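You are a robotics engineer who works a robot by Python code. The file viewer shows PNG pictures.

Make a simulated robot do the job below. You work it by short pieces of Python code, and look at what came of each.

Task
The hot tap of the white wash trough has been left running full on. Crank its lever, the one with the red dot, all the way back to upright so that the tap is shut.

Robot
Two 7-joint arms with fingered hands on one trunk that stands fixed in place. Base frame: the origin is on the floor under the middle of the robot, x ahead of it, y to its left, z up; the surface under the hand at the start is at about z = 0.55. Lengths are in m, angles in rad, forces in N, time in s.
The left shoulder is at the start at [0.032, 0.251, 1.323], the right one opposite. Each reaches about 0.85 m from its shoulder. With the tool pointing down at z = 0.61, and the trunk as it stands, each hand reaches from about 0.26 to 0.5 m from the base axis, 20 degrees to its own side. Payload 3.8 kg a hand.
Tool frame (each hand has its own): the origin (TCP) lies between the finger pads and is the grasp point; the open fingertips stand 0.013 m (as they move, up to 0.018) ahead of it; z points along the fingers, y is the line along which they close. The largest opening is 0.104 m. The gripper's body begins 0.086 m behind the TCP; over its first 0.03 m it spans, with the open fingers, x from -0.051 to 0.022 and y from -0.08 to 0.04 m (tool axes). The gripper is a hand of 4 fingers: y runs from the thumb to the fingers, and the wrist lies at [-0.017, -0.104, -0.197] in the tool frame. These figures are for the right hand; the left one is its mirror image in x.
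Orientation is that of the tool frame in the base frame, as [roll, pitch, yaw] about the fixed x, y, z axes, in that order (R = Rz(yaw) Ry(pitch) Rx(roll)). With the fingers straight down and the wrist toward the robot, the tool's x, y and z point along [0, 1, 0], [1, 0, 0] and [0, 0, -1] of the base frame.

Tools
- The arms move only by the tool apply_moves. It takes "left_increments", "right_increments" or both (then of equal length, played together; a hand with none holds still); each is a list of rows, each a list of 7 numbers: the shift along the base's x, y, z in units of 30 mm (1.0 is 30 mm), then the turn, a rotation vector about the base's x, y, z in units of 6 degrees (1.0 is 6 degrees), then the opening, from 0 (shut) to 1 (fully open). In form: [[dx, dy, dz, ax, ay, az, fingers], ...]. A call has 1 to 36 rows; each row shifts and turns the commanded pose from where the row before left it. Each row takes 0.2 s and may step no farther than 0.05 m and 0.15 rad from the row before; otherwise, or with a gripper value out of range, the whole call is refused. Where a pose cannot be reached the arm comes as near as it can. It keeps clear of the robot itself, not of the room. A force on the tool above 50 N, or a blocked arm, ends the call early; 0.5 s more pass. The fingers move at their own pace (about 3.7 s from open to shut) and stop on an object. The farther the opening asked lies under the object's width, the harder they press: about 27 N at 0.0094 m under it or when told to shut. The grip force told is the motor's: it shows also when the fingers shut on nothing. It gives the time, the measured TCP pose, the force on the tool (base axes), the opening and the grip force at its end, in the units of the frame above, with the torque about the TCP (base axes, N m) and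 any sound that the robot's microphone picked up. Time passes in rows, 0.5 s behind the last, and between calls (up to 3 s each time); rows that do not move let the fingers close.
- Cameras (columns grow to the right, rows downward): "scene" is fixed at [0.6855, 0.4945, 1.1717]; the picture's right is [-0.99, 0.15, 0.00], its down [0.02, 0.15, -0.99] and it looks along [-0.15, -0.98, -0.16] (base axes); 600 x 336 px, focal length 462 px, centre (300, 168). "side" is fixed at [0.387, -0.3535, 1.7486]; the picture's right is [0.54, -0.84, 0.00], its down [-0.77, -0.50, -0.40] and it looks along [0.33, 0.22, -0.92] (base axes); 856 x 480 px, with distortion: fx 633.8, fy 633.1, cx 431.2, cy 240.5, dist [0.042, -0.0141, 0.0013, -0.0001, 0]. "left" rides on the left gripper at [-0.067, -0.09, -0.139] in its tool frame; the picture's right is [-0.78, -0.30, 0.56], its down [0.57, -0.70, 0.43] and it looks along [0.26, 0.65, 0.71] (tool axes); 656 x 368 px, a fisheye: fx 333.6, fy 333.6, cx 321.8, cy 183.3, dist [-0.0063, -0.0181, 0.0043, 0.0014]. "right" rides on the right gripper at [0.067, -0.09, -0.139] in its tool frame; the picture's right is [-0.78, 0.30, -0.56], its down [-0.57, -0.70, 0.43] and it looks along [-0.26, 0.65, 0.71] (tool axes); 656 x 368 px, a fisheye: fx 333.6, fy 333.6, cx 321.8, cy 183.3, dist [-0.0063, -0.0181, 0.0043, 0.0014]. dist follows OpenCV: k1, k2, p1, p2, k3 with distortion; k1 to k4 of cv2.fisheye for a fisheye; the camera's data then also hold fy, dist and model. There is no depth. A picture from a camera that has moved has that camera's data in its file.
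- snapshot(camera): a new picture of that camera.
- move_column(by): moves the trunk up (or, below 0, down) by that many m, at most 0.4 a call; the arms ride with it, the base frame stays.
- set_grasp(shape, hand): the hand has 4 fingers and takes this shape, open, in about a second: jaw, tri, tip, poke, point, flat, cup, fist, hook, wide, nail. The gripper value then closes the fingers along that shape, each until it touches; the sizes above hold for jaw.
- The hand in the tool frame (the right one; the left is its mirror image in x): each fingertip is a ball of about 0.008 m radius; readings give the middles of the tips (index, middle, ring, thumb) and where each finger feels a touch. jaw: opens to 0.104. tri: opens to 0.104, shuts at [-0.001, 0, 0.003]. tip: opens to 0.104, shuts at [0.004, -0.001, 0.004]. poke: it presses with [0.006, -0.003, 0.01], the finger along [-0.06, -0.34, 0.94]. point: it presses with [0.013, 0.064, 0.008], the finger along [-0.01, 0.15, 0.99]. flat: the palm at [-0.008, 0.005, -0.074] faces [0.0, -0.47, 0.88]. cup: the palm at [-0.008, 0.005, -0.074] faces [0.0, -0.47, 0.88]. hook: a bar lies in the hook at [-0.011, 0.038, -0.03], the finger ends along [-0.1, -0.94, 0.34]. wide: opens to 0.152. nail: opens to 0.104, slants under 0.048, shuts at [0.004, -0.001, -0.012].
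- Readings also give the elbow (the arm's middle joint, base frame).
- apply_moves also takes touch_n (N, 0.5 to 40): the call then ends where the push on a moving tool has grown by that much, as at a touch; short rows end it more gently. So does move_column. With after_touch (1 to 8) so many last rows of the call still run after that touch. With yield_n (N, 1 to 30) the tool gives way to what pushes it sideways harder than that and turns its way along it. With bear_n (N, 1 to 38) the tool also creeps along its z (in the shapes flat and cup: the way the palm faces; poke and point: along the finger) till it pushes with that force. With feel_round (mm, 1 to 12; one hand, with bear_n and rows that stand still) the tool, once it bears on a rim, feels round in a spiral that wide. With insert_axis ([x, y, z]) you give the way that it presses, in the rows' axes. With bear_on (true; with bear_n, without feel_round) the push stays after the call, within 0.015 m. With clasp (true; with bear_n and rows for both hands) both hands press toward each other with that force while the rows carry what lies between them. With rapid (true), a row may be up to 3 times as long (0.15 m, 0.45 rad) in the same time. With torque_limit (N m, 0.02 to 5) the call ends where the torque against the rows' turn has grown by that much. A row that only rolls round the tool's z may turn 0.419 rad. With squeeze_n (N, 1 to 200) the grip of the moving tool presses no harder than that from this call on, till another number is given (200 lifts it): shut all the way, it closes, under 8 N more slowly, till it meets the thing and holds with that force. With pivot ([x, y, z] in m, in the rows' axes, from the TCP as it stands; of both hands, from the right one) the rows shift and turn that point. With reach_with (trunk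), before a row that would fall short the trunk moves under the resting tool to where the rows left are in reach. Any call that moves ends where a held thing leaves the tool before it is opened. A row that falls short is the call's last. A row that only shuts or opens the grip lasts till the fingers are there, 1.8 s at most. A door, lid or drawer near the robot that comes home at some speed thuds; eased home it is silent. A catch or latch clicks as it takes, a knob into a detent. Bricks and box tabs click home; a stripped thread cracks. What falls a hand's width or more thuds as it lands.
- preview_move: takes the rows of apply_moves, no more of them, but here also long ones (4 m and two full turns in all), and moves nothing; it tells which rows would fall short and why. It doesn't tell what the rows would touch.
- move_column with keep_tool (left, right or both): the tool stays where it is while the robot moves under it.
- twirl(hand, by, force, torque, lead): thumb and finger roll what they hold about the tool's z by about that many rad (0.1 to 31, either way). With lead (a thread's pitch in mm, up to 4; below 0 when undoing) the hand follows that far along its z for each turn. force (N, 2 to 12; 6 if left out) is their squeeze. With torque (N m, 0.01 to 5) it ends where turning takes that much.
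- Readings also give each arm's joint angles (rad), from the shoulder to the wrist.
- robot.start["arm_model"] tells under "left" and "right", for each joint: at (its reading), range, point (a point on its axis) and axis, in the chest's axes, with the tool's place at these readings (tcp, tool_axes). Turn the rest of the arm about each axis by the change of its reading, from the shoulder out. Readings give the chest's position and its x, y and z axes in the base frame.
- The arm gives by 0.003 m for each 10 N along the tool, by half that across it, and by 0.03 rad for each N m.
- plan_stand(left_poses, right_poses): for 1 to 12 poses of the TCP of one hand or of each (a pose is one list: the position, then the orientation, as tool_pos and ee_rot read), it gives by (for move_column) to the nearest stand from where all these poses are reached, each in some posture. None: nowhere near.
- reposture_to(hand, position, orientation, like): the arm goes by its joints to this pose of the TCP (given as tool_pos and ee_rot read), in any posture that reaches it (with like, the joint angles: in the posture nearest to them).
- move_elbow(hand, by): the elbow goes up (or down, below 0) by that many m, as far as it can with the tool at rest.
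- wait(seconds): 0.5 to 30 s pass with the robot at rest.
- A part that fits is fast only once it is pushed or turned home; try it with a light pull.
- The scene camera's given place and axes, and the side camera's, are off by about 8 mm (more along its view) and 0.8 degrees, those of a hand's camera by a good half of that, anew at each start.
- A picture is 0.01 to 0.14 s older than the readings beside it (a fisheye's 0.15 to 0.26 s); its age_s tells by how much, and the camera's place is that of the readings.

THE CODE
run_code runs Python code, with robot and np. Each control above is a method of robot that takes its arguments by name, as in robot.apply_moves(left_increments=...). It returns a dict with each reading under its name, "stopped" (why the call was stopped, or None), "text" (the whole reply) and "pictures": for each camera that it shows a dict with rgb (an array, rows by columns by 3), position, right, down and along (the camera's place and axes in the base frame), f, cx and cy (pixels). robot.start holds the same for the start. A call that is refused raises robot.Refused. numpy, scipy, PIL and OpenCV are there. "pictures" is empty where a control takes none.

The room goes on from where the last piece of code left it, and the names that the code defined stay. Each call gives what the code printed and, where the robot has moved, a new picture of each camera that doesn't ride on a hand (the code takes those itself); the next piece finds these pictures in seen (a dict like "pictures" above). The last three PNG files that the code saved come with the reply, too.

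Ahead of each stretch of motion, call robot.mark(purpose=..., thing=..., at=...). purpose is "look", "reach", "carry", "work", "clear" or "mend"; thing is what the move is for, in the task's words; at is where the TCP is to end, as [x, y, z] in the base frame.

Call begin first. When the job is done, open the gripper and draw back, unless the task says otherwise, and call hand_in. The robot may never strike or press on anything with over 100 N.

Request:
begin()

```text
The code runs in /workdir/runs/start0.
t: 0.0
left_tool_pos: [0.4298, -0.0404, 1.0735]
left_ee_rot: [-3.138, 0.0, 1.573]
left_contact_force: [-0.8, 0.2, 0.2]
left_torque: [0.0, 0.02, 0.01]
left_finger_gap: 0.1033
left_grasp_force: 0.0
left_shape: jaw
left_fingertips: [[-0.0117, 0.0592, 0.0031], [0.0111, 0.0601, 0.0043], [0.0351, 0.0603, 0.0005], [-0.0003, -0.0605, 0.0008]]
left_joint angles: [0.634, -0.15, -0.843, 1.934, -0.148, -2.012, 0.782]
left_elbow: [0.2269, 0.1792, 1.0723]
right_tool_pos: [0.3999, -0.4444, 1.1129]
right_ee_rot: [-3.14, -0.001, 1.572]
right_contact_force: [0.7, -0.2, -0.1]
right_torque: [0.0, 0.0, 0.01]
right_finger_gap: 0.1036
right_grasp_force: 0.1
right_shape: jaw
right_fingertips: [[0.0116, 0.0591, 0.0037], [-0.0111, 0.0596, 0.0036], [-0.0352, 0.0593, -0.0001], [-0.0006, -0.0596, 0.0017]]
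right_joint angles: [-0.319, 1.239, 0.52, 2.203, 1.115, -1.288, 0.459]
right_elbow: [0.0255, -0.562, 1.2306]
trunk travel left (down, up): [-0.473, 0.283]
chest position: [0.0156, -0.0025, 1.3213]
chest axes: [[0.9994, 0.0004, -0.0335], [-0.0004, 1.0, 0.0018], [0.0335, -0.0017, 0.9994]]
at 0 s; pictures: scene, side
```

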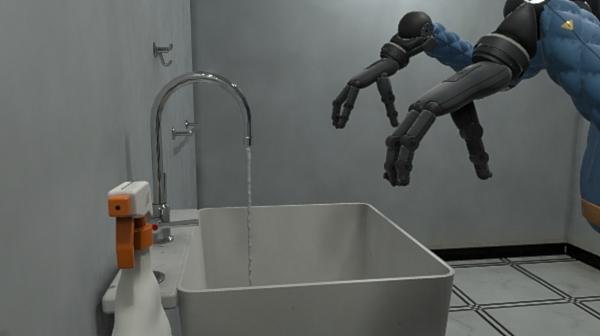

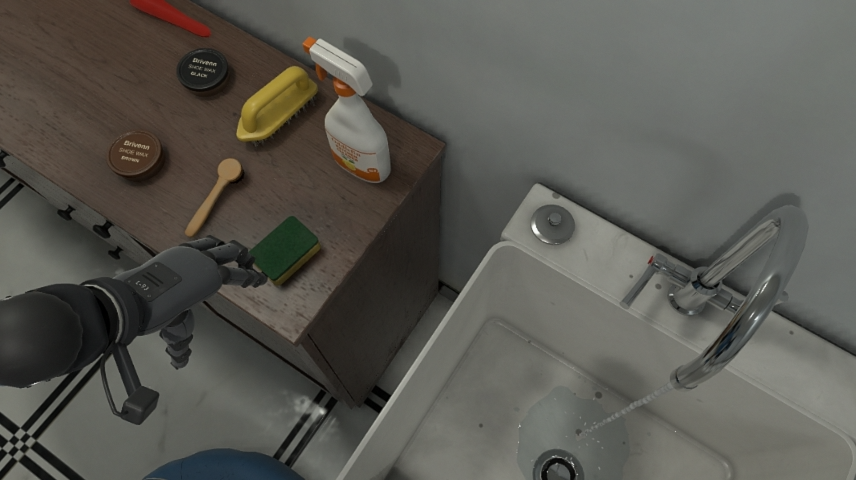

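```python
from PIL import Image
import cv2
print(robot.start.keys())
P = {c: robot.snapshot(camera=c) for c in ['scene','side','left','right']}
print(P['scene'].keys())
pics = {c: P[c]['pictures'][c] for c in P}
for c in pics:
    print(c, {k:v for k,v in pics[c].items() if k!='rgb'})
def crop(rgb, box, s, name):
    im = Image.fromarray(rgb).crop(box)
    im = im.resize((im.width*s, im.height*s), Image.BICUBIC)
    im.save(name)
crop(pics['scene']['rgb'], (120,170,240,270), 8, 'a.png')
crop(pics['side']['rgb'], (600,220,800,360), 6, 'b.png')
Image.fromarray(np.vstack([pics['left']['rgb'],pics['right']['rgb']])).save('c.png')
print(robot.start['arm_model'])
```

```text
dict_keys(['stopped', 'text', 't', 'left_tool_pos', 'left_ee_rot', 'left_contact_force', 'left_torque', 'left_finger_gap', 'left_grasp_force', 'left_shape', 'left_fingertips', 'left_joint angles', 'left_elbow', 'right_tool_pos', 'right_ee_rot', 'right_contact_force', 'right_torque', 'right_finger_gap', 'right_grasp_force', 'right_shape', 'right_fingertips', 'right_joint angles', 'right_elbow', 'trunk travel left (down, up)', 'chest position', 'chest axes', 'pictures', 'arm_model'])
dict_keys(['stopped', 'text', 'taken', 'pictures'])
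scene {'position': array([0.6855, 0.4945, 1.1717]), 'right': array([-0.9881,  0.1541,  0.    ]), 'down': array([ 0.024 ,  0.1536, -0.9878]), 'along': array([-0.1522, -0.976 , -0.1555]), 'f': 461.6, 'cx': 300.0, 'cy': 168.0, 'age_s': 0.034}
side {'position': array([ 0.387 , -0.3535,  1.7486]), 'right': array([ 0.5447, -0.8386,  0.    ]), 'down': array([-0.7697, -0.5   , -0.3969]), 'along': array([ 0.3328,  0.2162, -0.9179]), 'f': 633.8, 'cx': 431.2, 'cy': 240.5, 'fy': 633.1, 'dist': array([ 0.042 , -0.0141,  0.0013, -0.0001,  0.    ]), 'model': 'radial', 'age_s': 0.036}
left {'position': array([ 0.3419, -0.1057,  1.214 ]), 'right': array([-0.2948, -0.7757, -0.558 ]), 'down': array([-0.7038,  0.5712, -0.4222]), 'along': array([ 0.6463,  0.2683, -0.7144]), 'f': 333.6, 'cx': 321.8, 'cy': 183.3, 'fy': 333.6, 'dist': array([-0.0063, -0.0181,  0.0043,  0.0014]), 'model': 'fisheye', 'age_s': 0.197}
right {'position': array([ 0.3104, -0.3759,  1.2524]), 'right': array([ 0.2984, -0.7766,  0.5548]), 'down': array([-0.7014, -0.5727, -0.4243]), 'along': array([ 0.6472, -0.2625, -0.7157]), 'f': 333.6, 'cx': 321.8, 'cy': 183.3, 'fy': 333.6, 'dist': array([-0.0063, -0.0181,  0.0043,  0.0014]), 'model': 'fisheye', 'age_s': 0.165}
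{'left': {'at': [0.63338, -0.15027, -0.84299, 1.93348, -0.14748, -2.01184, 0.78261], 'range': [[-1.15192, 2.96706], [-0.40143, 2.56563], [-2.56563, 2.56563], [0.03491, 2.51327], [-2.86234, 2.86234], [-2.00713, 2.00713], [-3.00197, 3.00197]], 'point': [[0.0172, 0.1839, 0.0005], [0.0172, 0.253, 0.0003], [0.0739, 0.2384, -0.0766], [0.2203, 0.1824, -0.2417], [0.2633, 0.11, -0.1885], [0.3099, -0.0187, -0.0394], [0.3445, -0.0188, -0.0822]], 'axis': [[-0.0001, -1.0, 0.0018], [0.8048, 0.001, 0.5935], [-0.5869, 0.1511, 0.7955], [-0.66, -0.6583, -0.3619], [-0.2302, 0.6358, -0.7367], [-0.5477, -0.7104, -0.4419], [-0.6291, 0.0014, 0.7773]], 'slides': [False, False, False, False, False, False, False], 'tcp': [0.4211, -0.0359, -0.2322], 'tool_axes': [[-0.0005, 1.0, -0.0023], [0.9994, 0.0006, 0.0346], [0.0346, -0.0023, -0.9994]]}, 'right': {'at': [-0.32009, 1.23883, 0.52011, 2.20191, 1.11492, -1.28805, 0.45902], 'range': [[-1.15192, 2.96706], [-0.40143, 2.56563], [-2.56563, 2.56563], [0.03491, 2.51327], [-2.86234, 2.86234], [-2.00713, 2.00713], [-3.00197, 3.00197]], 'point': [[0.0172, -0.1793, 0.0011], [0.0172, -0.2483, 0.0012], [0.0073, -0.3398, -0.0286], [0.013, -0.5581, -0.0929], [0.1079, -0.5428, -0.0664], [0.2788, -0.4563, -0.001], [0.3134, -0.4563, -0.0438]], 'axis': [[-0.0001, -1.0, 0.0018], [-0.9498, 0.0006, 0.3127], [-0.102, -0.946, -0.3078], [-0.2155, -0.2811, 0.9352], [0.8443, 0.4276, 0.3231], [0.3457, -0.8952, 0.2814], [0.6288, -0.0016, -0.7775]], 'slides': [False, False, False, False, False, False, False], 'tcp': [0.3899, -0.4399, -0.1939], 'tool_axes': [[-0.0014, 1.0, -0.0031], [0.9994, 0.0015, 0.0343], [0.0343, -0.0031, -0.9994]]}}
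at 0 s; pictures: a.png, b.png, c.png
```

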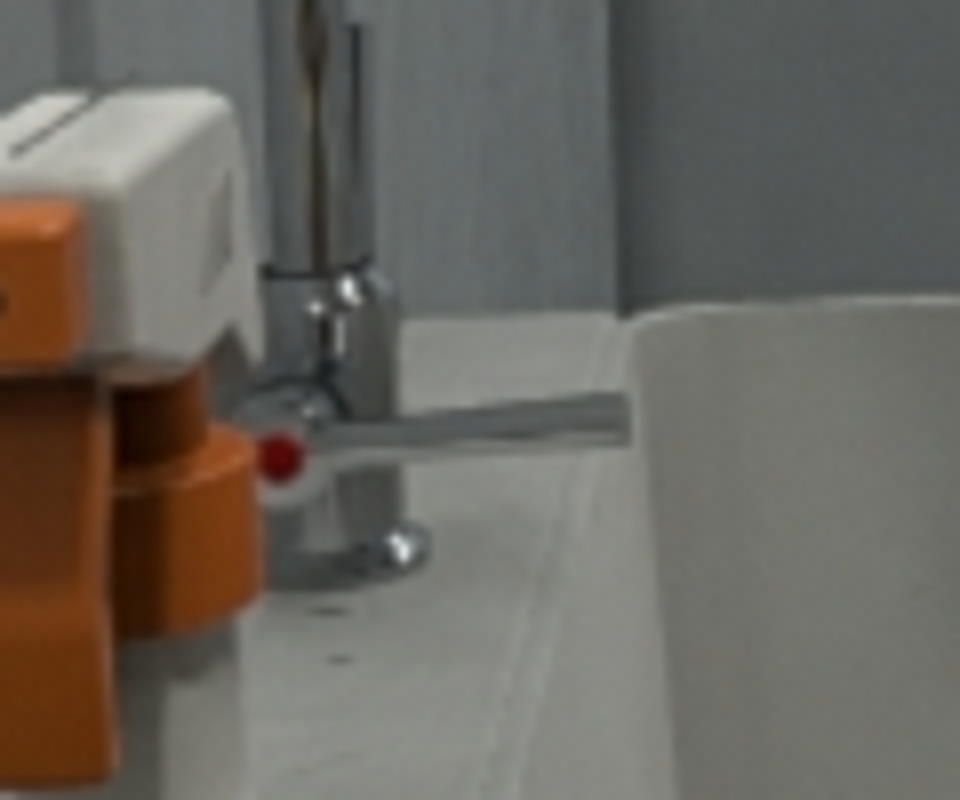

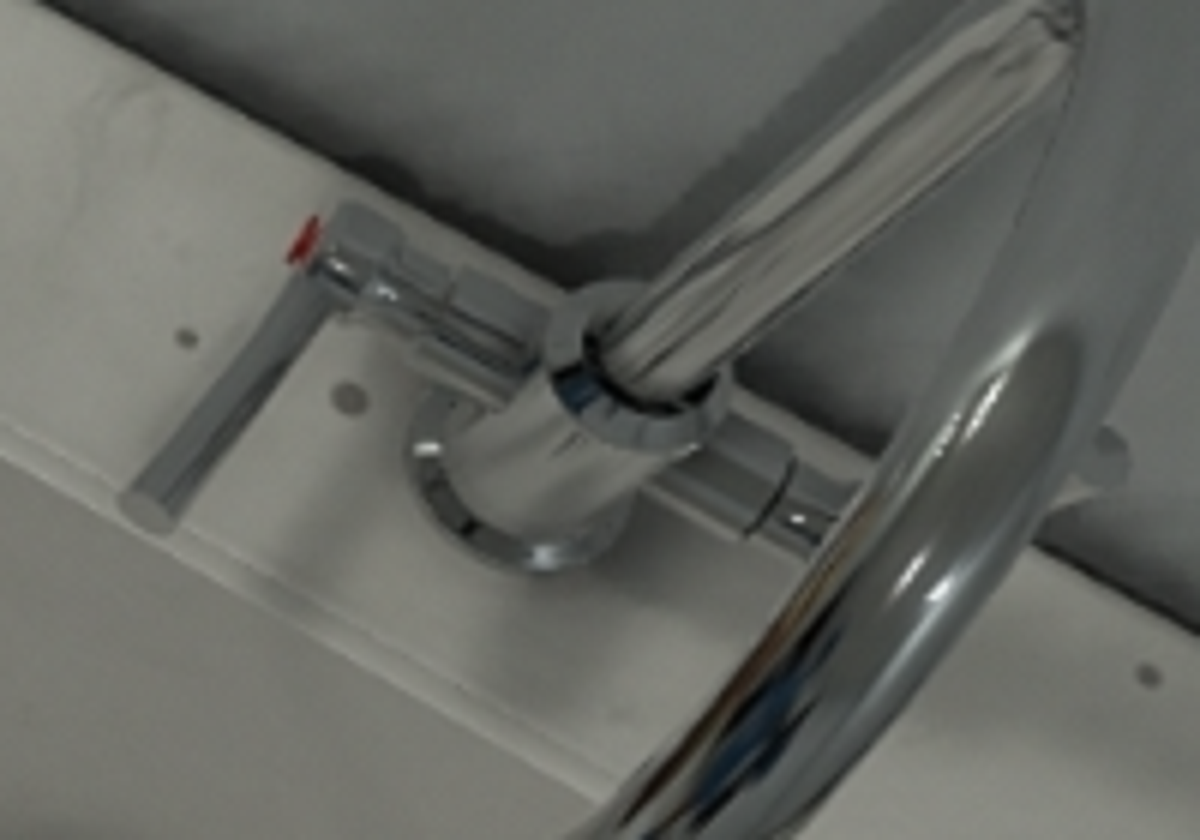

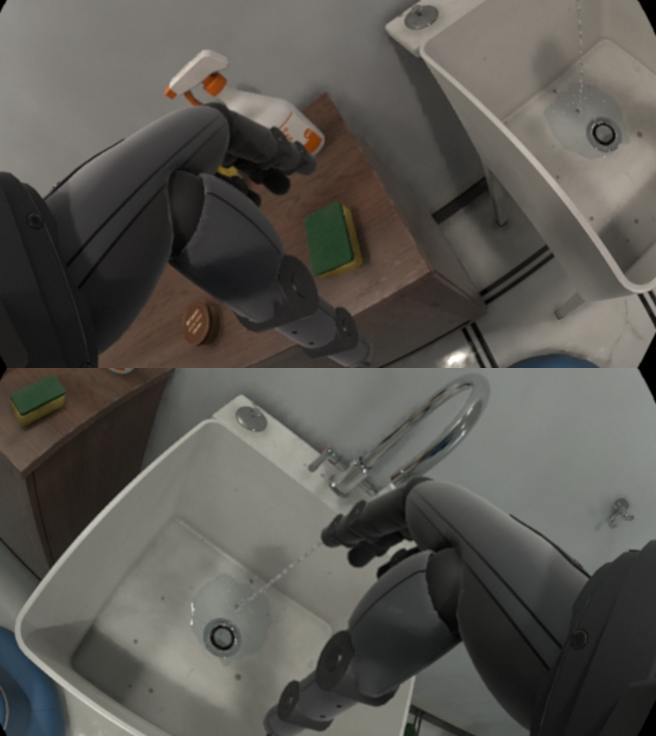

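```python
def ray(p, u, v):
    K = np.array([[p['f'],0,p['cx']],[0,p.get('fy',p['f']),p['cy']],[0,0,1.]])
    pt = np.array([[[u,v]]],float)
    if p.get('model')=='fisheye':
        n = cv2.fisheye.undistortPoints(pt,K,np.array(p['dist']))[0,0]
    elif 'dist' in p:
        n = cv2.undistortPoints(pt,K,np.array(p['dist']))[0,0]
    else:
        n = np.array([(u-p['cx'])/p['f'],(v-p['cy'])/p['f']])
    d = n[0]*np.array(p['right'])+n[1]*np.array(p['down'])+np.array(p['along'])
    return np.array(p['position']), d/np.linalg.norm(d)
def proj(p, X):
    X = np.atleast_2d(X).astype(float)
    Rm = np.array([p['right'],p['down'],p['along']])
    Xc = (X-p['position'])@Rm.T
    K = np.array([[p['f'],0,p['cx']],[0,p.get('fy',p['f']),p['cy']],[0,0,1.]])
    if p.get('model')=='fisheye':
        uv = cv2.fisheye.projectPoints(Xc[None],np.zeros(3),np.zeros(3),K,np.array(p['dist']))[0][0]
    else:
        uv = cv2.projectPoints(Xc,np.zeros(3),np.zeros(3),K,np.array(p.get('dist',np.zeros(5))))[0][:,0]
    return uv
def tri(obs):
    A=np.zeros((3,3));b=np.zeros(3);rs=[]
    for p,u,v in obs:
        o,d=ray(p,u,v);M=np.eye(3)-np.outer(d,d);A+=M;b+=M@o;rs.append((o,M))
    X=np.linalg.solve(A,b)
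    return X,[round(float(np.linalg.norm(M@(X-o))),4) for o,M in rs]
np.set_printoptions(precision=4,suppress=True)
S,D,Rr=pics['scene'],pics['side'],pics['right']
print('dot',tri([(S,155.1,227.1),(D,650.7,260)]))
print('tip',tri([(S,198.5,222.5),(D,624.2,305.5)]))
print('spout end',tri([(S,248,145),(D,680,381)]))
print('base',tri([(S,161,239),(D,687,297)]))
print('body top',tri([(S,160,205),(D,707,281)]))
crop(Rr['rgb'], (280,50,400,150), 8, 'a.png')
crop(S['rgb'], (100,30,320,330), 4, 'b.png')
crop(D['rgb'], (480,160,856,480), 3, 'c.png')
```

```text
dot (array([ 0.8343, -0.4328,  0.9115]), [0.0001, 0.0001])
tip (array([ 0.7495, -0.4306,  0.9182]), [0.0008, 0.0008])
spout end (array([ 0.643 , -0.5032,  1.0655]), [0.0006, 0.0006])
base (array([ 0.8351, -0.5059,  0.8639]), [0.0003, 0.0003])
body top (array([ 0.8332, -0.506 ,  0.9392]), [0.0003, 0.0003])
at 0 s; pictures: a.png, b.png, c.png
```

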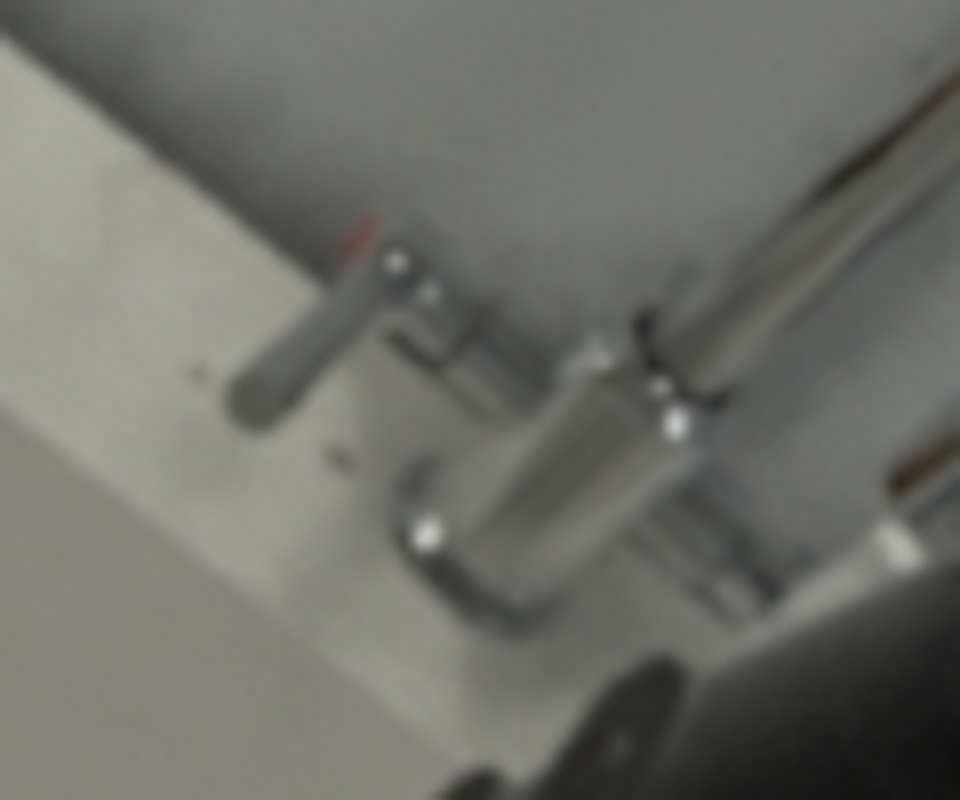

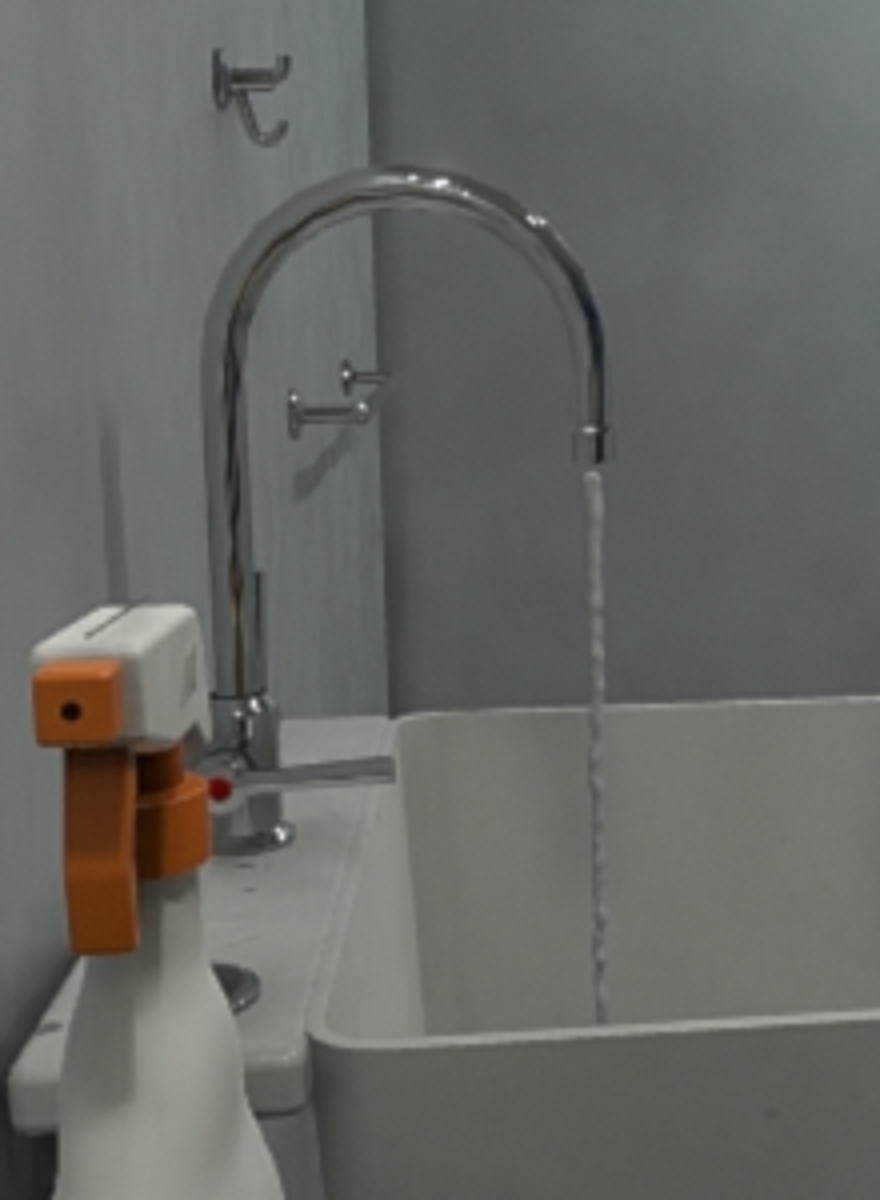

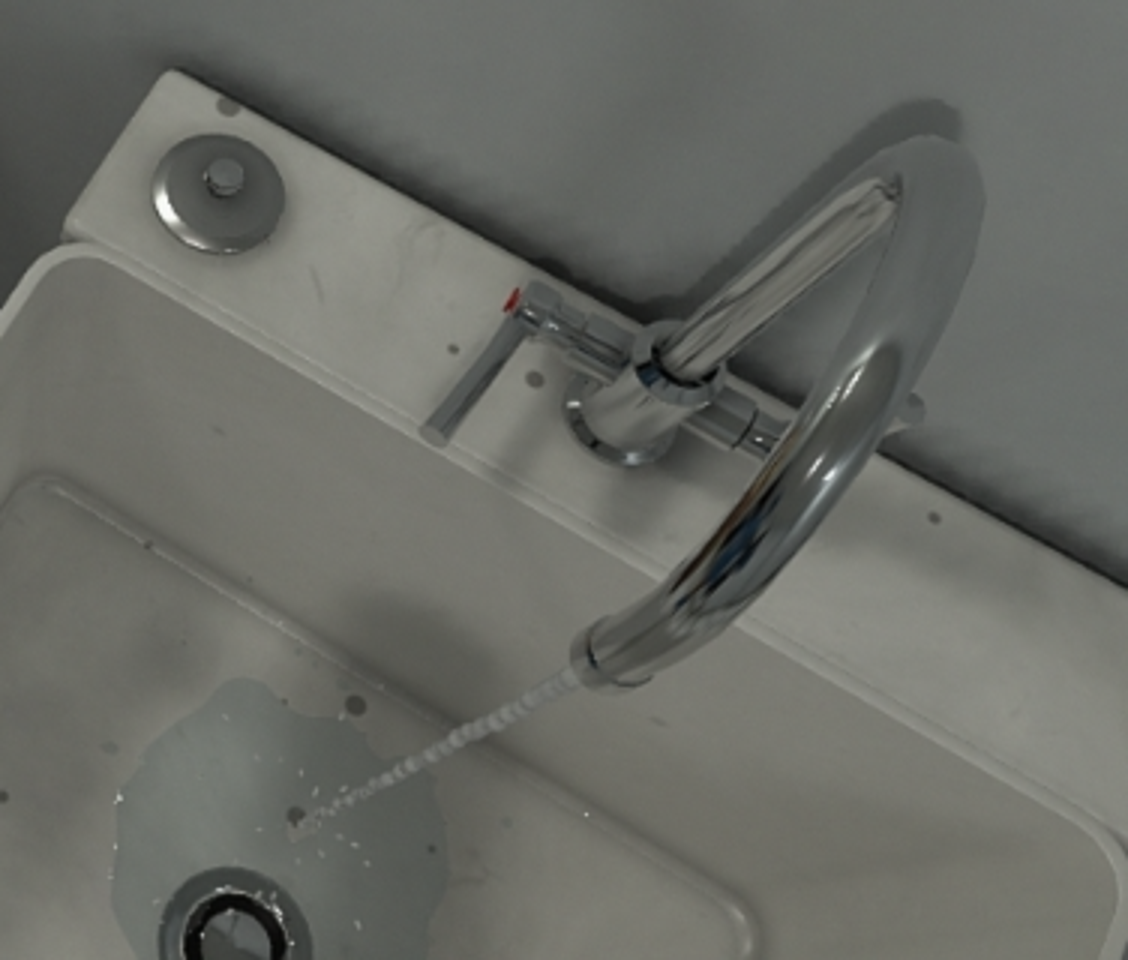

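```python
from scipy.spatial.transform import Rotation as Rot
print('dot',tri([(S,155.1,227.1),(D,650.7,260),(Rr,325.25,80)]))
print('tip',tri([(S,198.5,222.5),(D,624.2,305.5),(Rr,311.9,100.6)]))
def onz(p,u,v,z):
    o,d=ray(p,u,v);return o+d*(z-o[2])/d[2]
for n,uv in dict(ledge_bl=(537,183),ledge_fl=(501,236),ledge_br=(855,356),rim_in=(640,319),rim_in2=(830,432),rim_left=(340,478)).items():
    print(n,onz(D,*uv,0.864))
for n,uv in dict(fl=(454,272),fr=(368,203),bl=(178,290),br=(199,209)).items():
    print(n,onz(S,*uv,0.864))
L=pics['left']
print('cab corner front',tri([(D,298,343),(L,432,270),(Rr,24,472-368)]))
print('cab corner back',tri([(D,445,145),(L,327,93)]))
print('sponge',tri([(D,284,247),(L,330,238),(Rr,36,396-368)]))
print('plug',tri([(D,554,219),(L,421,12),(Rr,252,416-368)]))
def ori(z,y):
    z=np.array(z,float);z/=np.linalg.norm(z);y=np.array(y,float);y-=z*(y@z);y/=np.linalg.norm(y)
    return Rot.from_matrix(np.array([np.cross(y,z),y,z]).T)
H=np.array([0.834,-0.435,0.912])
def lev(a,r): a=np.radians(a); return H+r*np.array([-np.cos(a),0,np.sin(a)])
for p0,p1 in [(45,0),(40,10),(30,0),(20,20),(0,0),(45,-20),(60,0),(45,-45)]:
    poses=[]
    for t in np.linspace(0,1,5):
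        p=np.radians(p0+(p1-p0)*t)
        poses.append(list(lev(4+86*t,0.07))+list(ori([np.cos(p),0,-np.sin(p)],[0,-1,0]).as_euler('xyz')))
    r=robot.plan_stand(right_poses=poses)
    print(p0,p1,r['text'])
```

```text
dot (array([ 0.8337, -0.4306,  0.9111]), [0.001, 0.0024, 0.0029])
tip (array([ 0.7492, -0.4286,  0.9179]), [0.0007, 0.0024, 0.0026])
ledge_bl [ 0.882  -0.2314  0.864 ]
ledge_fl [ 0.772  -0.2303  0.864 ]
ledge_br [ 0.882  -0.7334  0.864 ]
rim_in [ 0.7681 -0.4635  0.864 ]
rim_in2 [ 0.764  -0.7386  0.864 ]
rim_left [ 0.3609 -0.2291  0.864 ]
fl [ 0.2977 -0.2299  0.864 ]
fr [ 0.2903 -0.7631  0.864 ]
bl [ 0.7707 -0.2265  0.864 ]
br [ 0.7692 -0.7656  0.864 ]
cab corner front (array([ 0.4786, -0.05  ,  0.8104]), [0.0059, 0.0046, 0.0022])
cab corner back (array([ 0.8927, -0.0479,  0.8117]), [0.007, 0.007])
sponge (array([0.5808, 0.0487, 0.8454]), [0.0048, 0.0041, 0.0025])
plug (array([ 0.8407, -0.2806,  0.8662]), [0.0037, 0.0057, 0.005])
45 0 by: -0.4
40 10 by: -0.4
30 0 by: -0.4
20 20 by: -0.4
0 0 by: -0.4
45 -20 by: -0.4
60 0 by: -0.4
45 -45 by: -0.4
at 0 s; pictures: scene, side
```

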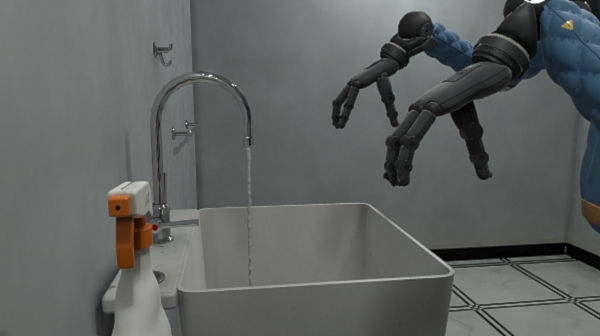

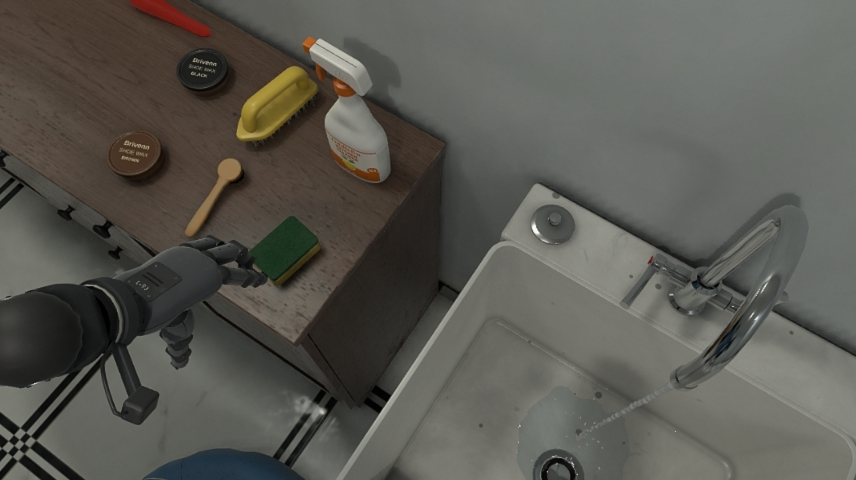

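```python
import warnings; warnings.filterwarnings('ignore')
import time
t0=time.time()
r=robot.plan_stand(right_poses=[list(lev(4,0.07))+list(ori([1,0,-0.5],[0,-1,0]).as_euler('xyz'))]); print(r, time.time()-t0)
for a in (4,90):
  for yaw in (0,15,25):
    for pit in (10,25):
        Rz=Rot.from_euler('z',yaw,degrees=True)
        p=np.radians(pit)
        o=Rz*ori([np.cos(p),0,-np.sin(p)],[0,-1,0])
        r=robot.plan_stand(right_poses=[list(lev(a,0.07))+list(o.as_euler('xyz'))])
        print(a,yaw,pit,r['text'])
print(time.time()-t0)
```

```text
{'stopped': None, 'text': 'by: -0.3', 'by': -0.3, 'pictures': {}} 0.13965868949890137
4 0 10 by: -0.3
4 0 25 by: -0.3
4 15 10 by: -0.3
4 15 25 by: -0.3
4 25 10 by: -0.3
4 25 25 by: -0.3
90 0 10 by: -0.4
90 0 25 by: -0.4
90 15 10 by: -0.4
90 15 25 by: -0.4
90 25 10 by: -0.4
90 25 25 by: -0.4
1.751704216003418
at 0 s; pictures: scene, side
```

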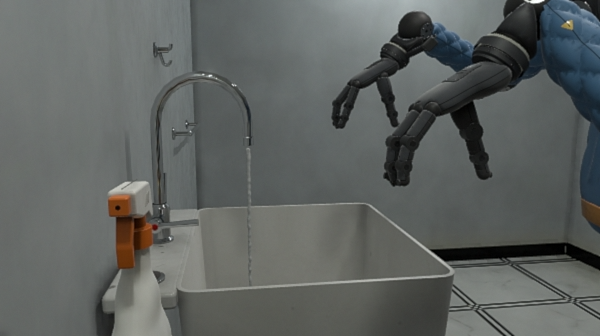

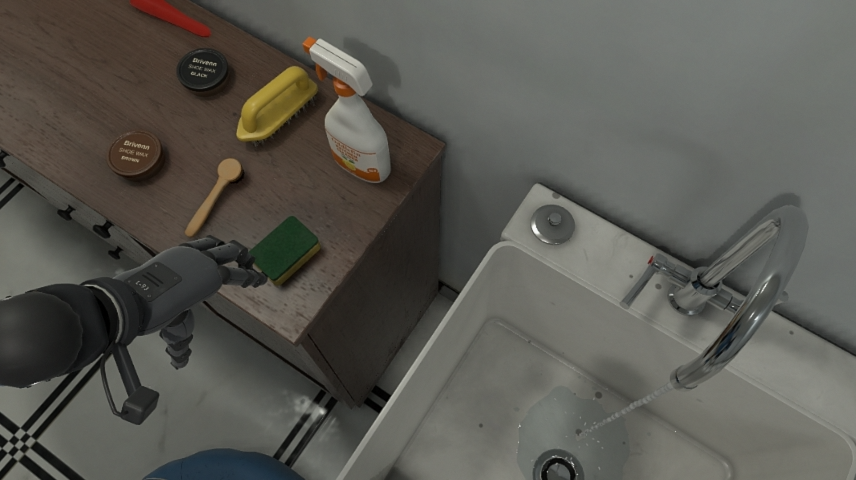

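```python
Wt=np.array([-0.017,-0.104,-0.197])
def by_for_wrist(w,dirv):
    dirv=np.array(dirv,float);dirv/=np.linalg.norm(dirv)
    o=ori(dirv,[0,-1,0])
    tcp=np.array(w)-o.apply(Wt)
    return robot.plan_stand(right_poses=[list(tcp)+list(o.as_euler('xyz'))])['by']
xs=np.arange(0.46,0.76,0.02)
print('   ',xs)
for z in (1.3,1.2,1.1,1.05,1.0,0.95,0.9,0.8):
    print(z,[by_for_wrist([x,-0.33,z],[x,-0.08,z-1.15]) for x in xs])
```

```text
[0.46 0.48 0.5  0.52 0.54 0.56 0.58 0.6  0.62 0.64 0.66 0.68 0.7  0.72
 0.74]
1.3 [0.0, 0.0, 0.0, 0.0, -0.1, -0.1, -0.1, -0.1, -0.1, None, None, None, None, None, None]
1.2 [0.0, 0.0, 0.0, -0.1, -0.1, -0.2, -0.3, -0.3, -0.3, -0.3, -0.3, None, None, None, None]
1.1 [0.0, -0.1, -0.1, -0.1, -0.2, -0.2, -0.3, -0.3, -0.4, -0.4, -0.4, -0.4, -0.4, None, None]
1.05 [-0.1, -0.1, -0.1, -0.2, -0.2, -0.2, -0.3, -0.3, -0.4, -0.4, -0.4, -0.4, -0.4, -0.4, None]
1.0 [-0.1, -0.1, -0.2, -0.2, -0.2, -0.3, -0.3, -0.3, -0.4, -0.4, -0.4, -0.4, -0.4, -0.4, None]
0.95 [-0.1, -0.2, -0.2, -0.2, -0.2, -0.3, -0.3, -0.3, -0.4, -0.4, -0.4, -0.4, -0.4, -0.4, -0.4]
0.9 [-0.2, -0.2, -0.2, -0.2, -0.3, -0.3, -0.3, -0.4, -0.4, -0.4, -0.4, -0.4, -0.4, -0.4, -0.4]
0.8 [-0.3, -0.3, -0.3, -0.3, -0.3, -0.3, -0.4, -0.4, -0.4, -0.4, -0.4, -0.4, -0.4, -0.4, None]
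at 0 s; pictures: scene, side
```

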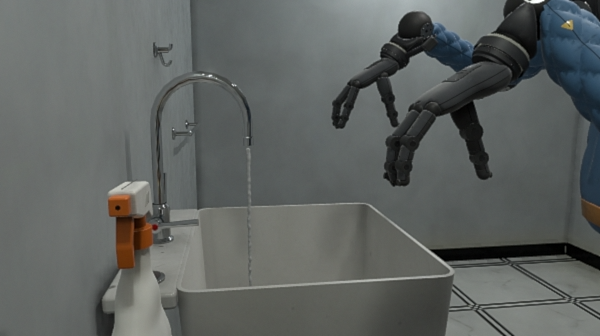

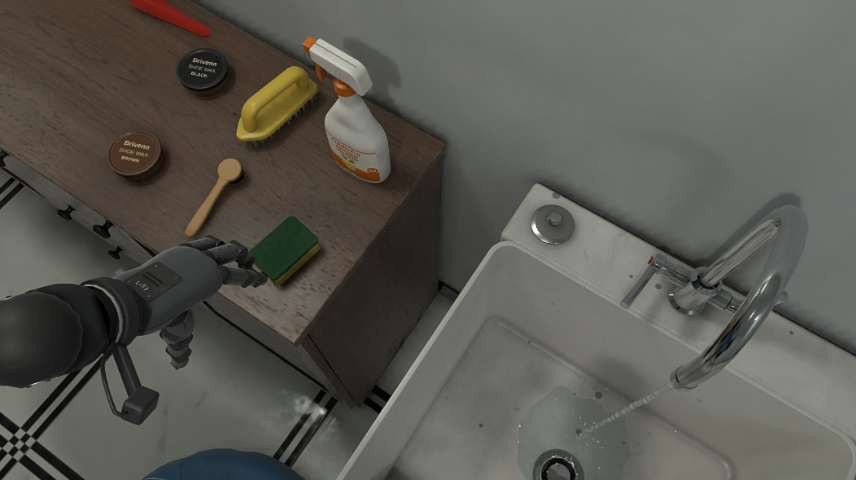

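```python
from scipy.optimize import least_squares
AM=robot.start['arm_model']
def fk(side,q,cp,cR):
    m=AM[side];Rm=np.eye(3);t=np.zeros(3);pts=[]
    for i in range(7):
        a=np.array(m['axis'][i]);a/=np.linalg.norm(a);p=np.array(m['point'][i])
        pts.append(cp+cR@(Rm@p+t))
        Ri=Rot.from_rotvec(a*(q[i]-m['at'][i])).as_matrix()
        t=t+Rm@(p-Ri@p);Rm=Rm@Ri
    return cp+cR@(Rm@np.array(m['tcp'])+t), cR@Rm@np.array(m['tool_axes']).T, np.array(pts)
def ik(side,pos,o,cp,cR,q0,ez=None):
    lo,hi=np.array(AM[side]['range']).T
    q0=np.clip(q0,lo+1e-3,hi-1e-3)
    def f(q):
        p,Rm,pts=fk(side,q,cp,cR)
        e=[(p-pos)*100,Rot.from_matrix(Rm@o.as_matrix().T).as_rotvec()*30,(q-q0)*0.1]
        if ez is not None:e.append([(pts[3][2]-ez)*10])
        return np.concatenate(e)
    s=least_squares(f,q0,bounds=(lo,hi));p,Rm,pts=fk(side,s.x,cp,cR)
    return s.x,np.linalg.norm(p-pos),pts
st=robot.start
cp0=np.array(st['chest position']);cR0=np.array(st['chest axes']).T
print(fk('right',st['right_joint angles'],cp0,cR0)[0])
def hand(pit,yaw=0):
    p=np.radians(pit);return Rot.from_euler('z',yaw,degrees=True)*ori([np.cos(p),0,-np.sin(p)],[0,-1,0])
from scipy.spatial.transform import Slerp
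for pitch in (0.05,0.15):
    cp=np.array([0.055,-0.0025,1.1213]);cR=Rot.from_euler('y',pitch).as_matrix()
    print('left',ik('left',np.array(st['left_tool_pos'])-[0,0,.2],Rot.from_euler('xyz',st['left_ee_rot']),cp,cR,np.array(st['left_joint angles']))[:2])
    q=np.array(st['right_joint angles']);p0=np.array(st['right_tool_pos'])-[0,0,.2];o0=Rot.from_euler('xyz',st['right_ee_rot'])
    sl=Slerp([0,1],Rot.concatenate([o0,hand(30)]))
    for t in np.linspace(0,1,7):
        p=p0+(np.array([0.71,-0.42,0.94])-p0)*t
        q,e,pts=ik('right',p,sl(t),cp,cR,q);print(round(t,2),q,round(e,4),pts[3],pts[5])
    for t in np.linspace(0,1,5):
        q,e,pts=ik('right',lev(4+90*t,0.07),hand(30-20*t),cp,cR,q);print('arc',t,q,round(e,4),pts[3],pts[5])
```

```text
[ 0.3991 -0.4415  1.1141]
left (array([ 0.4112, -0.3157, -0.7823,  2.0334, -0.4665, -2.0071,  0.533 ]), np.float64(6.89238546768761e-06))
0.0 [-0.4106  1.0867  0.7065  2.3024  1.1144 -1.3969  0.3815] 0.0 [ 0.0335 -0.5454  0.9929] [ 0.2958 -0.4616  1.1096]
0.17 [-0.2504  1.0788  0.5166  2.2537  0.9434 -1.2968  0.6837] 0.0 [ 0.0558 -0.5422  0.9813] [ 0.318  -0.4549  1.0957]
0.33 [-0.0166  0.9808  0.2957  2.2031  0.7045 -1.2927  0.9569] 0.0 [ 0.0893 -0.5238  0.9484] [ 0.3447 -0.4391  1.079 ]
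0.5 [ 0.1862  0.8071  0.1346  2.1319  0.4233 -1.3277  1.1774] 0.0 [ 0.1316 -0.4868  0.908 ] [ 0.3781 -0.4151  1.0615]
0.67 [ 0.343   0.6149  0.0284  2.0206  0.1247 -1.3383  1.3858] 0.0 [ 0.177  -0.4379  0.879 ] [ 0.4199 -0.3849  1.0453]
0.83 [ 0.4841  0.4299 -0.0412  1.8509 -0.1723 -1.3151  1.6228] 0.0 [ 0.2231 -0.3845  0.8682] [ 0.4709 -0.3508  1.0322]
1.0 [ 0.6384  0.2695 -0.0838  1.6043 -0.4499 -1.2775  1.9243] 0.0 [ 0.2701 -0.3347  0.8794] [ 0.5314 -0.3156  1.0238]
arc 0.0 [ 0.7723  0.256  -0.1053  1.277  -0.4841 -1.0953  2.0075] 0.0 [ 0.3015 -0.3298  0.907 ] [ 0.5855 -0.3306  1.0007]
arc 0.25 [ 0.7864  0.2549 -0.1006  1.2877 -0.5113 -1.0505  2.0556] 0.0 [ 0.3045 -0.3296  0.9103] [ 0.5861 -0.3306  1.0111]
arc 0.5 [ 0.8315  0.2454 -0.1038  1.2237 -0.5628 -0.9703  2.1358] 0.0 [ 0.3144 -0.3265  0.9204] [ 0.5976 -0.3306  1.0163]
arc 0.75 [ 0.9004  0.2292 -0.1151  1.085  -0.6554 -0.8556  2.2701] 0.0 [ 0.3286 -0.3211  0.9367] [ 0.6176 -0.3306  1.0131]
arc 1.0 [ 0.9965  0.2121 -0.1482  0.8587 -0.822  -0.719   2.5113] 0.0 [ 0.3462 -0.3147  0.9612] [ 0.6424 -0.3306  0.9995]
left (array([ 0.5081, -0.3248, -0.777 ,  2.0339, -0.4761, -2.0071,  0.5213]), np.float64(6.5591831578782635e-06))
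0.0 [-0.3462  1.1089  0.7292  2.3025  1.1263 -1.3755  0.395 ] 0.0 [ 0.0318 -0.5485  0.999 ] [ 0.2958 -0.4616  1.1096]
0.17 [-0.194   1.1173  0.5365  2.254   0.957  -1.2643  0.7115] 0.0 [ 0.0533 -0.5475  0.9916] [ 0.318  -0.4549  1.0957]
0.33 [ 0.0607  1.0297  0.29    2.2037  0.7184 -1.2626  0.9986] 0.0 [ 0.0866 -0.5318  0.9597] [ 0.3447 -0.4391  1.079 ]
0.5 [ 0.2825  0.8504  0.114   2.1329  0.4371 -1.3135  1.2193] 0.0 [ 0.1295 -0.4957  0.916 ] [ 0.3781 -0.4151  1.0616]
0.67 [ 0.4461  0.653   0.003   2.0218  0.1395 -1.3377  1.425 ] 0.0 [ 0.1757 -0.4472  0.8842] [ 0.4199 -0.3849  1.0453]
0.83 [ 0.5895  0.4639 -0.0695  1.8523 -0.1553 -1.3251  1.6573] 0.0 [ 0.2225 -0.3937  0.8712] [ 0.4709 -0.3508  1.0322]
1.0 [ 0.7442  0.2987 -0.1145  1.6059 -0.4289 -1.2941  1.9509] 0.0 [ 0.2701 -0.3428  0.8807] [ 0.5314 -0.3156  1.0238]
arc 0.0 [ 0.8773  0.2791 -0.1382  1.2791 -0.4623 -1.1097  2.0289] 0.0 [ 0.3013 -0.336   0.9076] [ 0.5855 -0.3306  1.0007]
arc 0.25 [ 0.8914  0.2779 -0.1332  1.2896 -0.4908 -1.0654  2.0772] 0.0 [ 0.3044 -0.3358  0.9108] [ 0.5861 -0.3306  1.0111]
arc 0.5 [ 0.9364  0.2671 -0.1366  1.2256 -0.5428 -0.9854  2.1561] 0.0 [ 0.3142 -0.3323  0.9208] [ 0.5976 -0.3306  1.0163]
arc 0.75 [ 1.0049  0.2483 -0.1483  1.0871 -0.6345 -0.8706  2.2874] 0.0 [ 0.3284 -0.3261  0.9368] [ 0.6176 -0.3306  1.0131]
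arc 1.0 [ 1.1003  0.2267 -0.1809  0.8617 -0.7977 -0.7325  2.5217] 0.0 [ 0.3461 -0.3183  0.9609] [ 0.6424 -0.3306  0.9995]
at 0 s; pictures: none, as the robot has not moved
```

```python
q0=np.array(st['right_joint angles'])
pre=np.array([0.66,-0.39,1.165])
qh,e,pts=ik('right',pre,hand(30),cp0,cR0,np.array([0.6,0.8,-0.5,1.5,0,-1.3,2.0]),ez=1.215)
print(qh,e,pts[3],pts[5])
for t in np.linspace(0,1,9):
    p,Rm,pts=fk('right',q0+(qh-q0)*t,cp0,cR0)
    print(round(t,2),p,'index',p+Rm@[0.012,0.066,0.003],'cam',p+Rm@[0.067,-0.09,-0.139],'elbow',pts[3])
cp=np.array([0.055,-0.0025,1.1213]);cR=Rot.from_euler('y',0.1).as_matrix()
q,e,pts=ik('right',pre-[0,0,.2],hand(30),cp,cR,qh);print(q,e,pts[3])
for t in np.linspace(0,1,5):
    q,e,pts=ik('right',lev(4+90*t,0.07),hand(30-20*t),cp,cR,q);print('arc',t,q,round(e,4),pts[3],pts[5])
def rows_to(p0,o0,p1,o1,n,g0,g1=None):
    g1=g0 if g1 is None else g1
    dp=(np.array(p1)-p0)/n/0.03;dr=(o1*o0.inv()).as_rotvec()/n/np.radians(6)
    return [[*map(float,dp),*map(float,dr),float(g0+(g1-g0)*(i+1)/n)] for i in range(n)]
print(robot.preview_move(right_increments=rows_to(np.array(st['right_tool_pos']),Rot.from_euler('xyz',st['right_ee_rot']),pre,hand(30),16,1)))
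```

```text
[ 1.0771  0.818  -1.0554  1.6926  0.0836 -1.5421  2.6314] 4.526289152531733e-06 [ 0.2473 -0.4685  1.2141] [ 0.4814 -0.2856  1.2488]
0.0 [ 0.3991 -0.4415  1.1141] index [ 0.465  -0.4293  1.1113] cam [ 0.3086 -0.3746  1.2528] elbow [ 0.0258 -0.5605  1.2271]
0.12 [ 0.4219 -0.448   1.0948] index [ 0.4888 -0.4536  1.0925] cam [ 0.3499 -0.3764  1.2417] elbow [ 0.041  -0.5532  1.2061]
0.25 [ 0.4496 -0.448   1.0778] index [ 0.5131 -0.4698  1.0752] cam [ 0.393  -0.3764  1.2314] elbow [ 0.0622 -0.5445  1.1883]
0.38 [ 0.4817 -0.4427  1.0657] index [ 0.5386 -0.4783  1.0628] cam [ 0.4358 -0.3732  1.2237] elbow [ 0.0885 -0.5344  1.1753]
0.5 [ 0.5173 -0.4339  1.0612] index [ 0.5655 -0.4805  1.0587] cam [ 0.4761 -0.366   1.2212] elbow [ 0.1188 -0.5229  1.1684]
0.62 [ 0.5548 -0.4232  1.0667] index [ 0.5933 -0.4782  1.0659] cam [ 0.512  -0.3544  1.2259] elbow [ 0.1515 -0.5104  1.1685]
0.75 [ 0.5927 -0.412   1.0847] index [ 0.621  -0.4729  1.0869] cam [ 0.5414 -0.3391  1.2395] elbow [ 0.185  -0.497   1.1761]
0.88 [ 0.6287 -0.401   1.1171] index [ 0.6468 -0.4654  1.1228] cam [ 0.5623 -0.3207  1.2622] elbow [ 0.2175 -0.4829  1.1914]
1.0 [ 0.66  -0.39   1.165] index [ 0.6686 -0.456   1.1739] cam [ 0.5731 -0.3     1.2925] elbow [ 0.2473 -0.4685  1.2141]
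[ 1.0771  0.8982 -1.0221  1.8675  0.0847 -1.6235  2.6569] 1.1322931958928525e-06 [ 0.264  -0.4875  1.0109]
arc 0.0 [ 1.1516  0.7053 -1.0612  1.2783  0.0369 -1.2288  2.6179] 0.0 [ 0.3074 -0.4403  1.004 ] [ 0.5856 -0.3306  1.0007]
arc 0.25 [ 1.1631  0.7081 -1.05    1.2889 -0.0175 -1.2082  2.6712] 0.0 [ 0.3083 -0.4412  1.0073] [ 0.5861 -0.3306  1.0112]
arc 0.5 [ 1.188   0.675  -1.0454  1.2249 -0.0844 -1.1517  2.7301] 0.0 [ 0.3165 -0.4325  1.0104] [ 0.5976 -0.3306  1.0164]
arc 0.75 [ 1.2209  0.6081 -1.0498  1.0863 -0.1725 -1.0584  2.8142] 0.0 [ 0.3304 -0.4141  1.0134] [ 0.6176 -0.3306  1.0131]
arc 1.0 [ 1.2626  0.5046 -1.068   0.8605 -0.2946 -0.9271  2.9526] 0.0 [ 0.3487 -0.3842  1.0176] [ 0.6424 -0.3306  0.9995]
{'stopped': None, 'text': 'every row is in reach\nright fingertips at the last pose, as now bent (base frame): [[0.668, -0.447, 1.176], [0.657, -0.448, 1.155], [0.642, -0.447, 1.136], [0.661, -0.328, 1.166]]', 'every row is in reach': '', 'right fingertips at the last pose, as now bent (base frame)': [[0.668, -0.447, 1.176], [0.657, -0.448, 1.155], [0.642, -0.447, 1.136], [0.661, -0.328, 1.166]], 'pictures': {}}
at 0 s; pictures: scene, side
```

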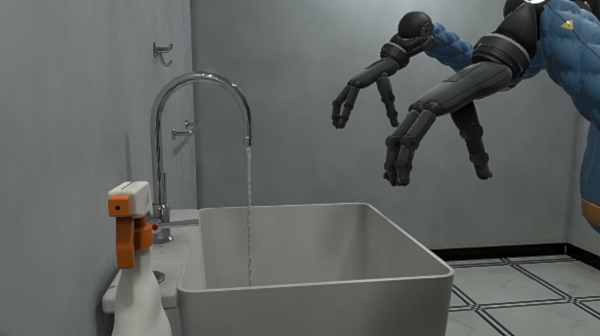

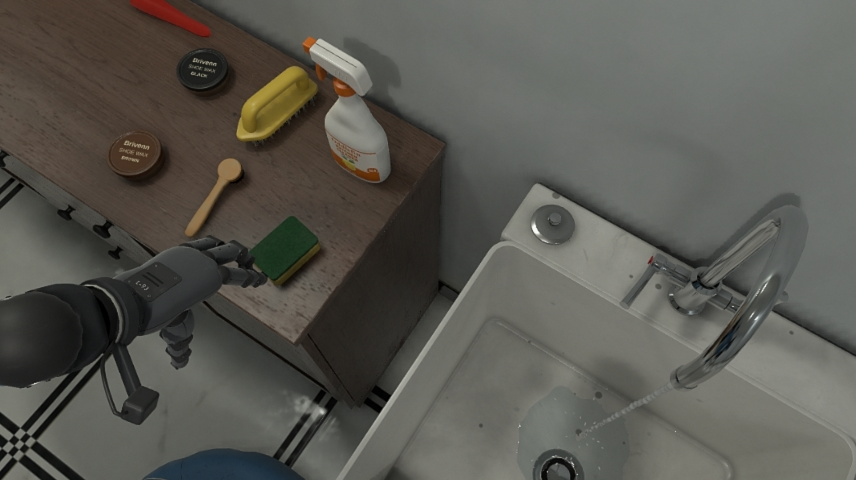

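```python
def pose(r,s='right'): return np.array(r[s+'_tool_pos']),Rot.from_euler('xyz',r[s+'_ee_rot'])
def rows_path(ps,os_,gs):
    return [[*map(float,(ps[i+1]-ps[i])/0.03),*map(float,(os_[i+1]*os_[i].inv()).as_rotvec()/np.radians(6)),float(gs[i+1])] for i in range(len(ps)-1)]
def ease(n):
    w=np.minimum(np.minimum(np.arange(n)+1,np.arange(n)[::-1]+1),2.5).astype(float)
    return np.concatenate([[0],np.cumsum(w)/w.sum()]).clip(0,1)
def line(p0,o0,p1,o1,n,g0,g1):
    ts=ease(n);sl=Slerp([0,1],Rot.concatenate([o0,o1]))
    return rows_path([p0+(np.array(p1)-p0)*t for t in ts],[sl(t) for t in ts],[g0+(g1-g0)*t for t in ts])
pre=np.array([0.71,-0.415,1.175])
robot.mark(purpose='reach',thing='hot tap lever with the red dot',at=pre.tolist())
r=robot.set_grasp(shape='tip',hand='right')
p,o=pose(r)
rows=line(p,o,pre,hand(40),16,1,0.4)
pv=robot.preview_move(right_increments=rows);print(pv['text'])
if 'every row is in reach' in pv['text']:
    r=robot.apply_moves(right_increments=rows)
print(r['text'])
```

```text
every row is in reach
right fingertips at the last pose, as now bent (base frame): [[0.718, -0.472, 1.183], [0.67, -0.411, 1.194], [0.65, -0.407, 1.186], [0.709, -0.354, 1.175]]
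t: 5.4
left_tool_pos: [0.4301, -0.0404, 1.0733]
left_ee_rot: [-3.138, 0.0, 1.573]
left_contact_force: [0.7, 0.4, -0.2]
left_torque: [0.0, -0.03, -0.01]
left_finger_gap: 0.1033
left_grasp_force: 0.1
left_shape: jaw
left_fingertips: [[-0.0117, 0.0592, 0.0031], [0.0111, 0.0601, 0.0043], [0.0351, 0.0603, 0.0005], [-0.0003, -0.0605, 0.0008]]
left_joint angles: [0.634, -0.152, -0.845, 1.934, -0.15, -2.014, 0.784]
left_elbow: [0.2261, 0.1796, 1.0742]
right_tool_pos: [0.7091, -0.4143, 1.1761]
right_ee_rot: [3.137, -0.867, 0.003]
right_contact_force: [0.8, 0.0, 0.7]
right_torque: [0.02, 0.0, 0.0]
right_finger_gap: 0.041
right_grasp_force: 0.1
right_shape: tip
right_fingertips: [[0.009, 0.0276, 0.0039], [-0.0109, -0.0035, -0.0453], [-0.0305, -0.0075, -0.0539], [-0.0002, -0.0303, 0.0026]]
right_joint angles: [0.948, 0.44, -0.419, 1.377, -0.175, -1.497, 1.986]
right_elbow: [0.2854, -0.3782, 1.1636]
right joints allow a turn about the tool's z of: [1.745, -3.84]
trunk travel left (down, up): [-0.473, 0.283]
chest position: [0.0162, -0.001, 1.3226]
chest axes: [[0.9994, 0.0001, -0.0345], [0.0, 1.0, 0.0011], [0.0345, -0.0011, 0.9994]]
at 5 s; pictures: scene, side
```

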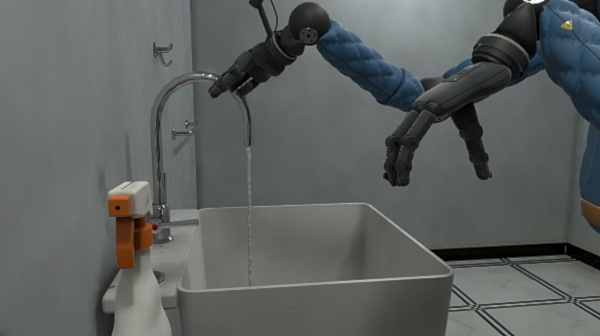

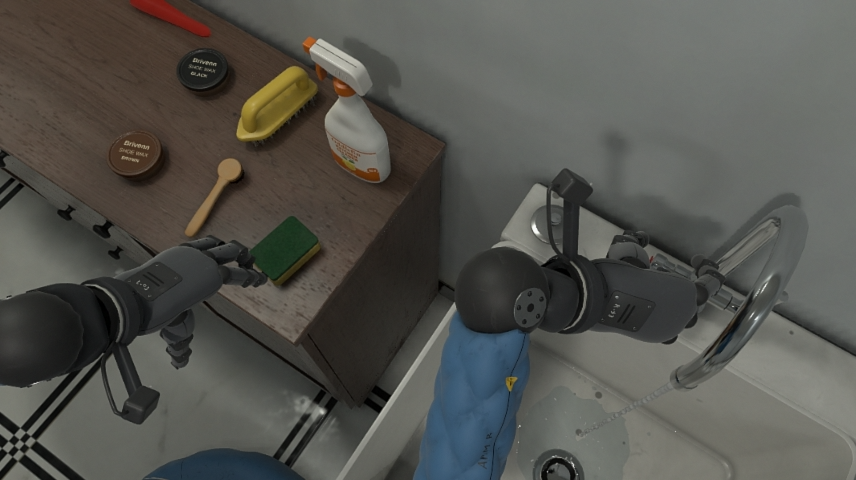

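```python
R1=robot.snapshot(camera='right')['pictures']['right'];r1=r;seen1=seen
robot.mark(purpose='reach',thing='hot tap lever with the red dot',at=[0.71,-0.415,1.005])
r=robot.move_column(by=-0.17)
print(r['text'])
R2=robot.snapshot(camera='right')['pictures']['right'];r2=r
im=Image.fromarray(np.vstack([R1['rgb'],R2['rgb']]));im.resize((im.width*2,im.height*2),Image.BICUBIC).save('a.png')
for Rk in (R1,R2): print(proj(Rk,[[0.8337,-0.4306,0.9111],[0.7492,-0.4286,0.9179]]))
```

```text
t: 8.0
left_tool_pos: [0.4366, -0.0404, 0.8769]
left_ee_rot: [-3.071, 0.0, 1.571]
left_contact_force: [-0.1, -0.1, 0.3]
left_torque: [0.0, 0.05, 0.03]
left_finger_gap: 0.1033
left_grasp_force: 0.1
left_shape: jaw
left_fingertips: [[-0.0117, 0.0592, 0.0031], [0.0111, 0.0601, 0.0043], [0.0351, 0.0603, 0.0005], [-0.0003, -0.0605, 0.0008]]
left_joint angles: [0.567, -0.222, -0.799, 1.963, -0.279, -2.012, 0.672]
left_elbow: [0.2152, 0.1615, 0.8797]
right_tool_pos: [0.7073, -0.4128, 1.008]
right_ee_rot: [3.139, -0.867, 0.004]
right_contact_force: [0.2, -0.7, -0.4]
right_torque: [0.02, -0.04, -0.02]
right_finger_gap: 0.041
right_grasp_force: 0.1
right_shape: tip
right_fingertips: [[0.009, 0.0276, 0.0039], [-0.0109, -0.0035, -0.0453], [-0.0305, -0.0075, -0.0539], [-0.0002, -0.0303, 0.0026]]
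right_joint angles: [0.887, 0.086, 0.086, 1.574, -0.555, -1.438, 1.562]
right_elbow: [0.3116, -0.2816, 0.9397]
trunk travel left (down, up): [-0.303, 0.453]
chest position: [0.0502, -0.0006, 1.1524]
chest axes: [[0.9916, 0.0001, -0.1293], [0.0, 1.0, 0.001], [0.1293, -0.001, 0.9916]]
[[283.9673 337.4889]
 [342.7817 351.416 ]]
[[227.5919 273.4692]
 [306.079  289.1203]]
at 8 s; pictures: scene, side, a.png
```

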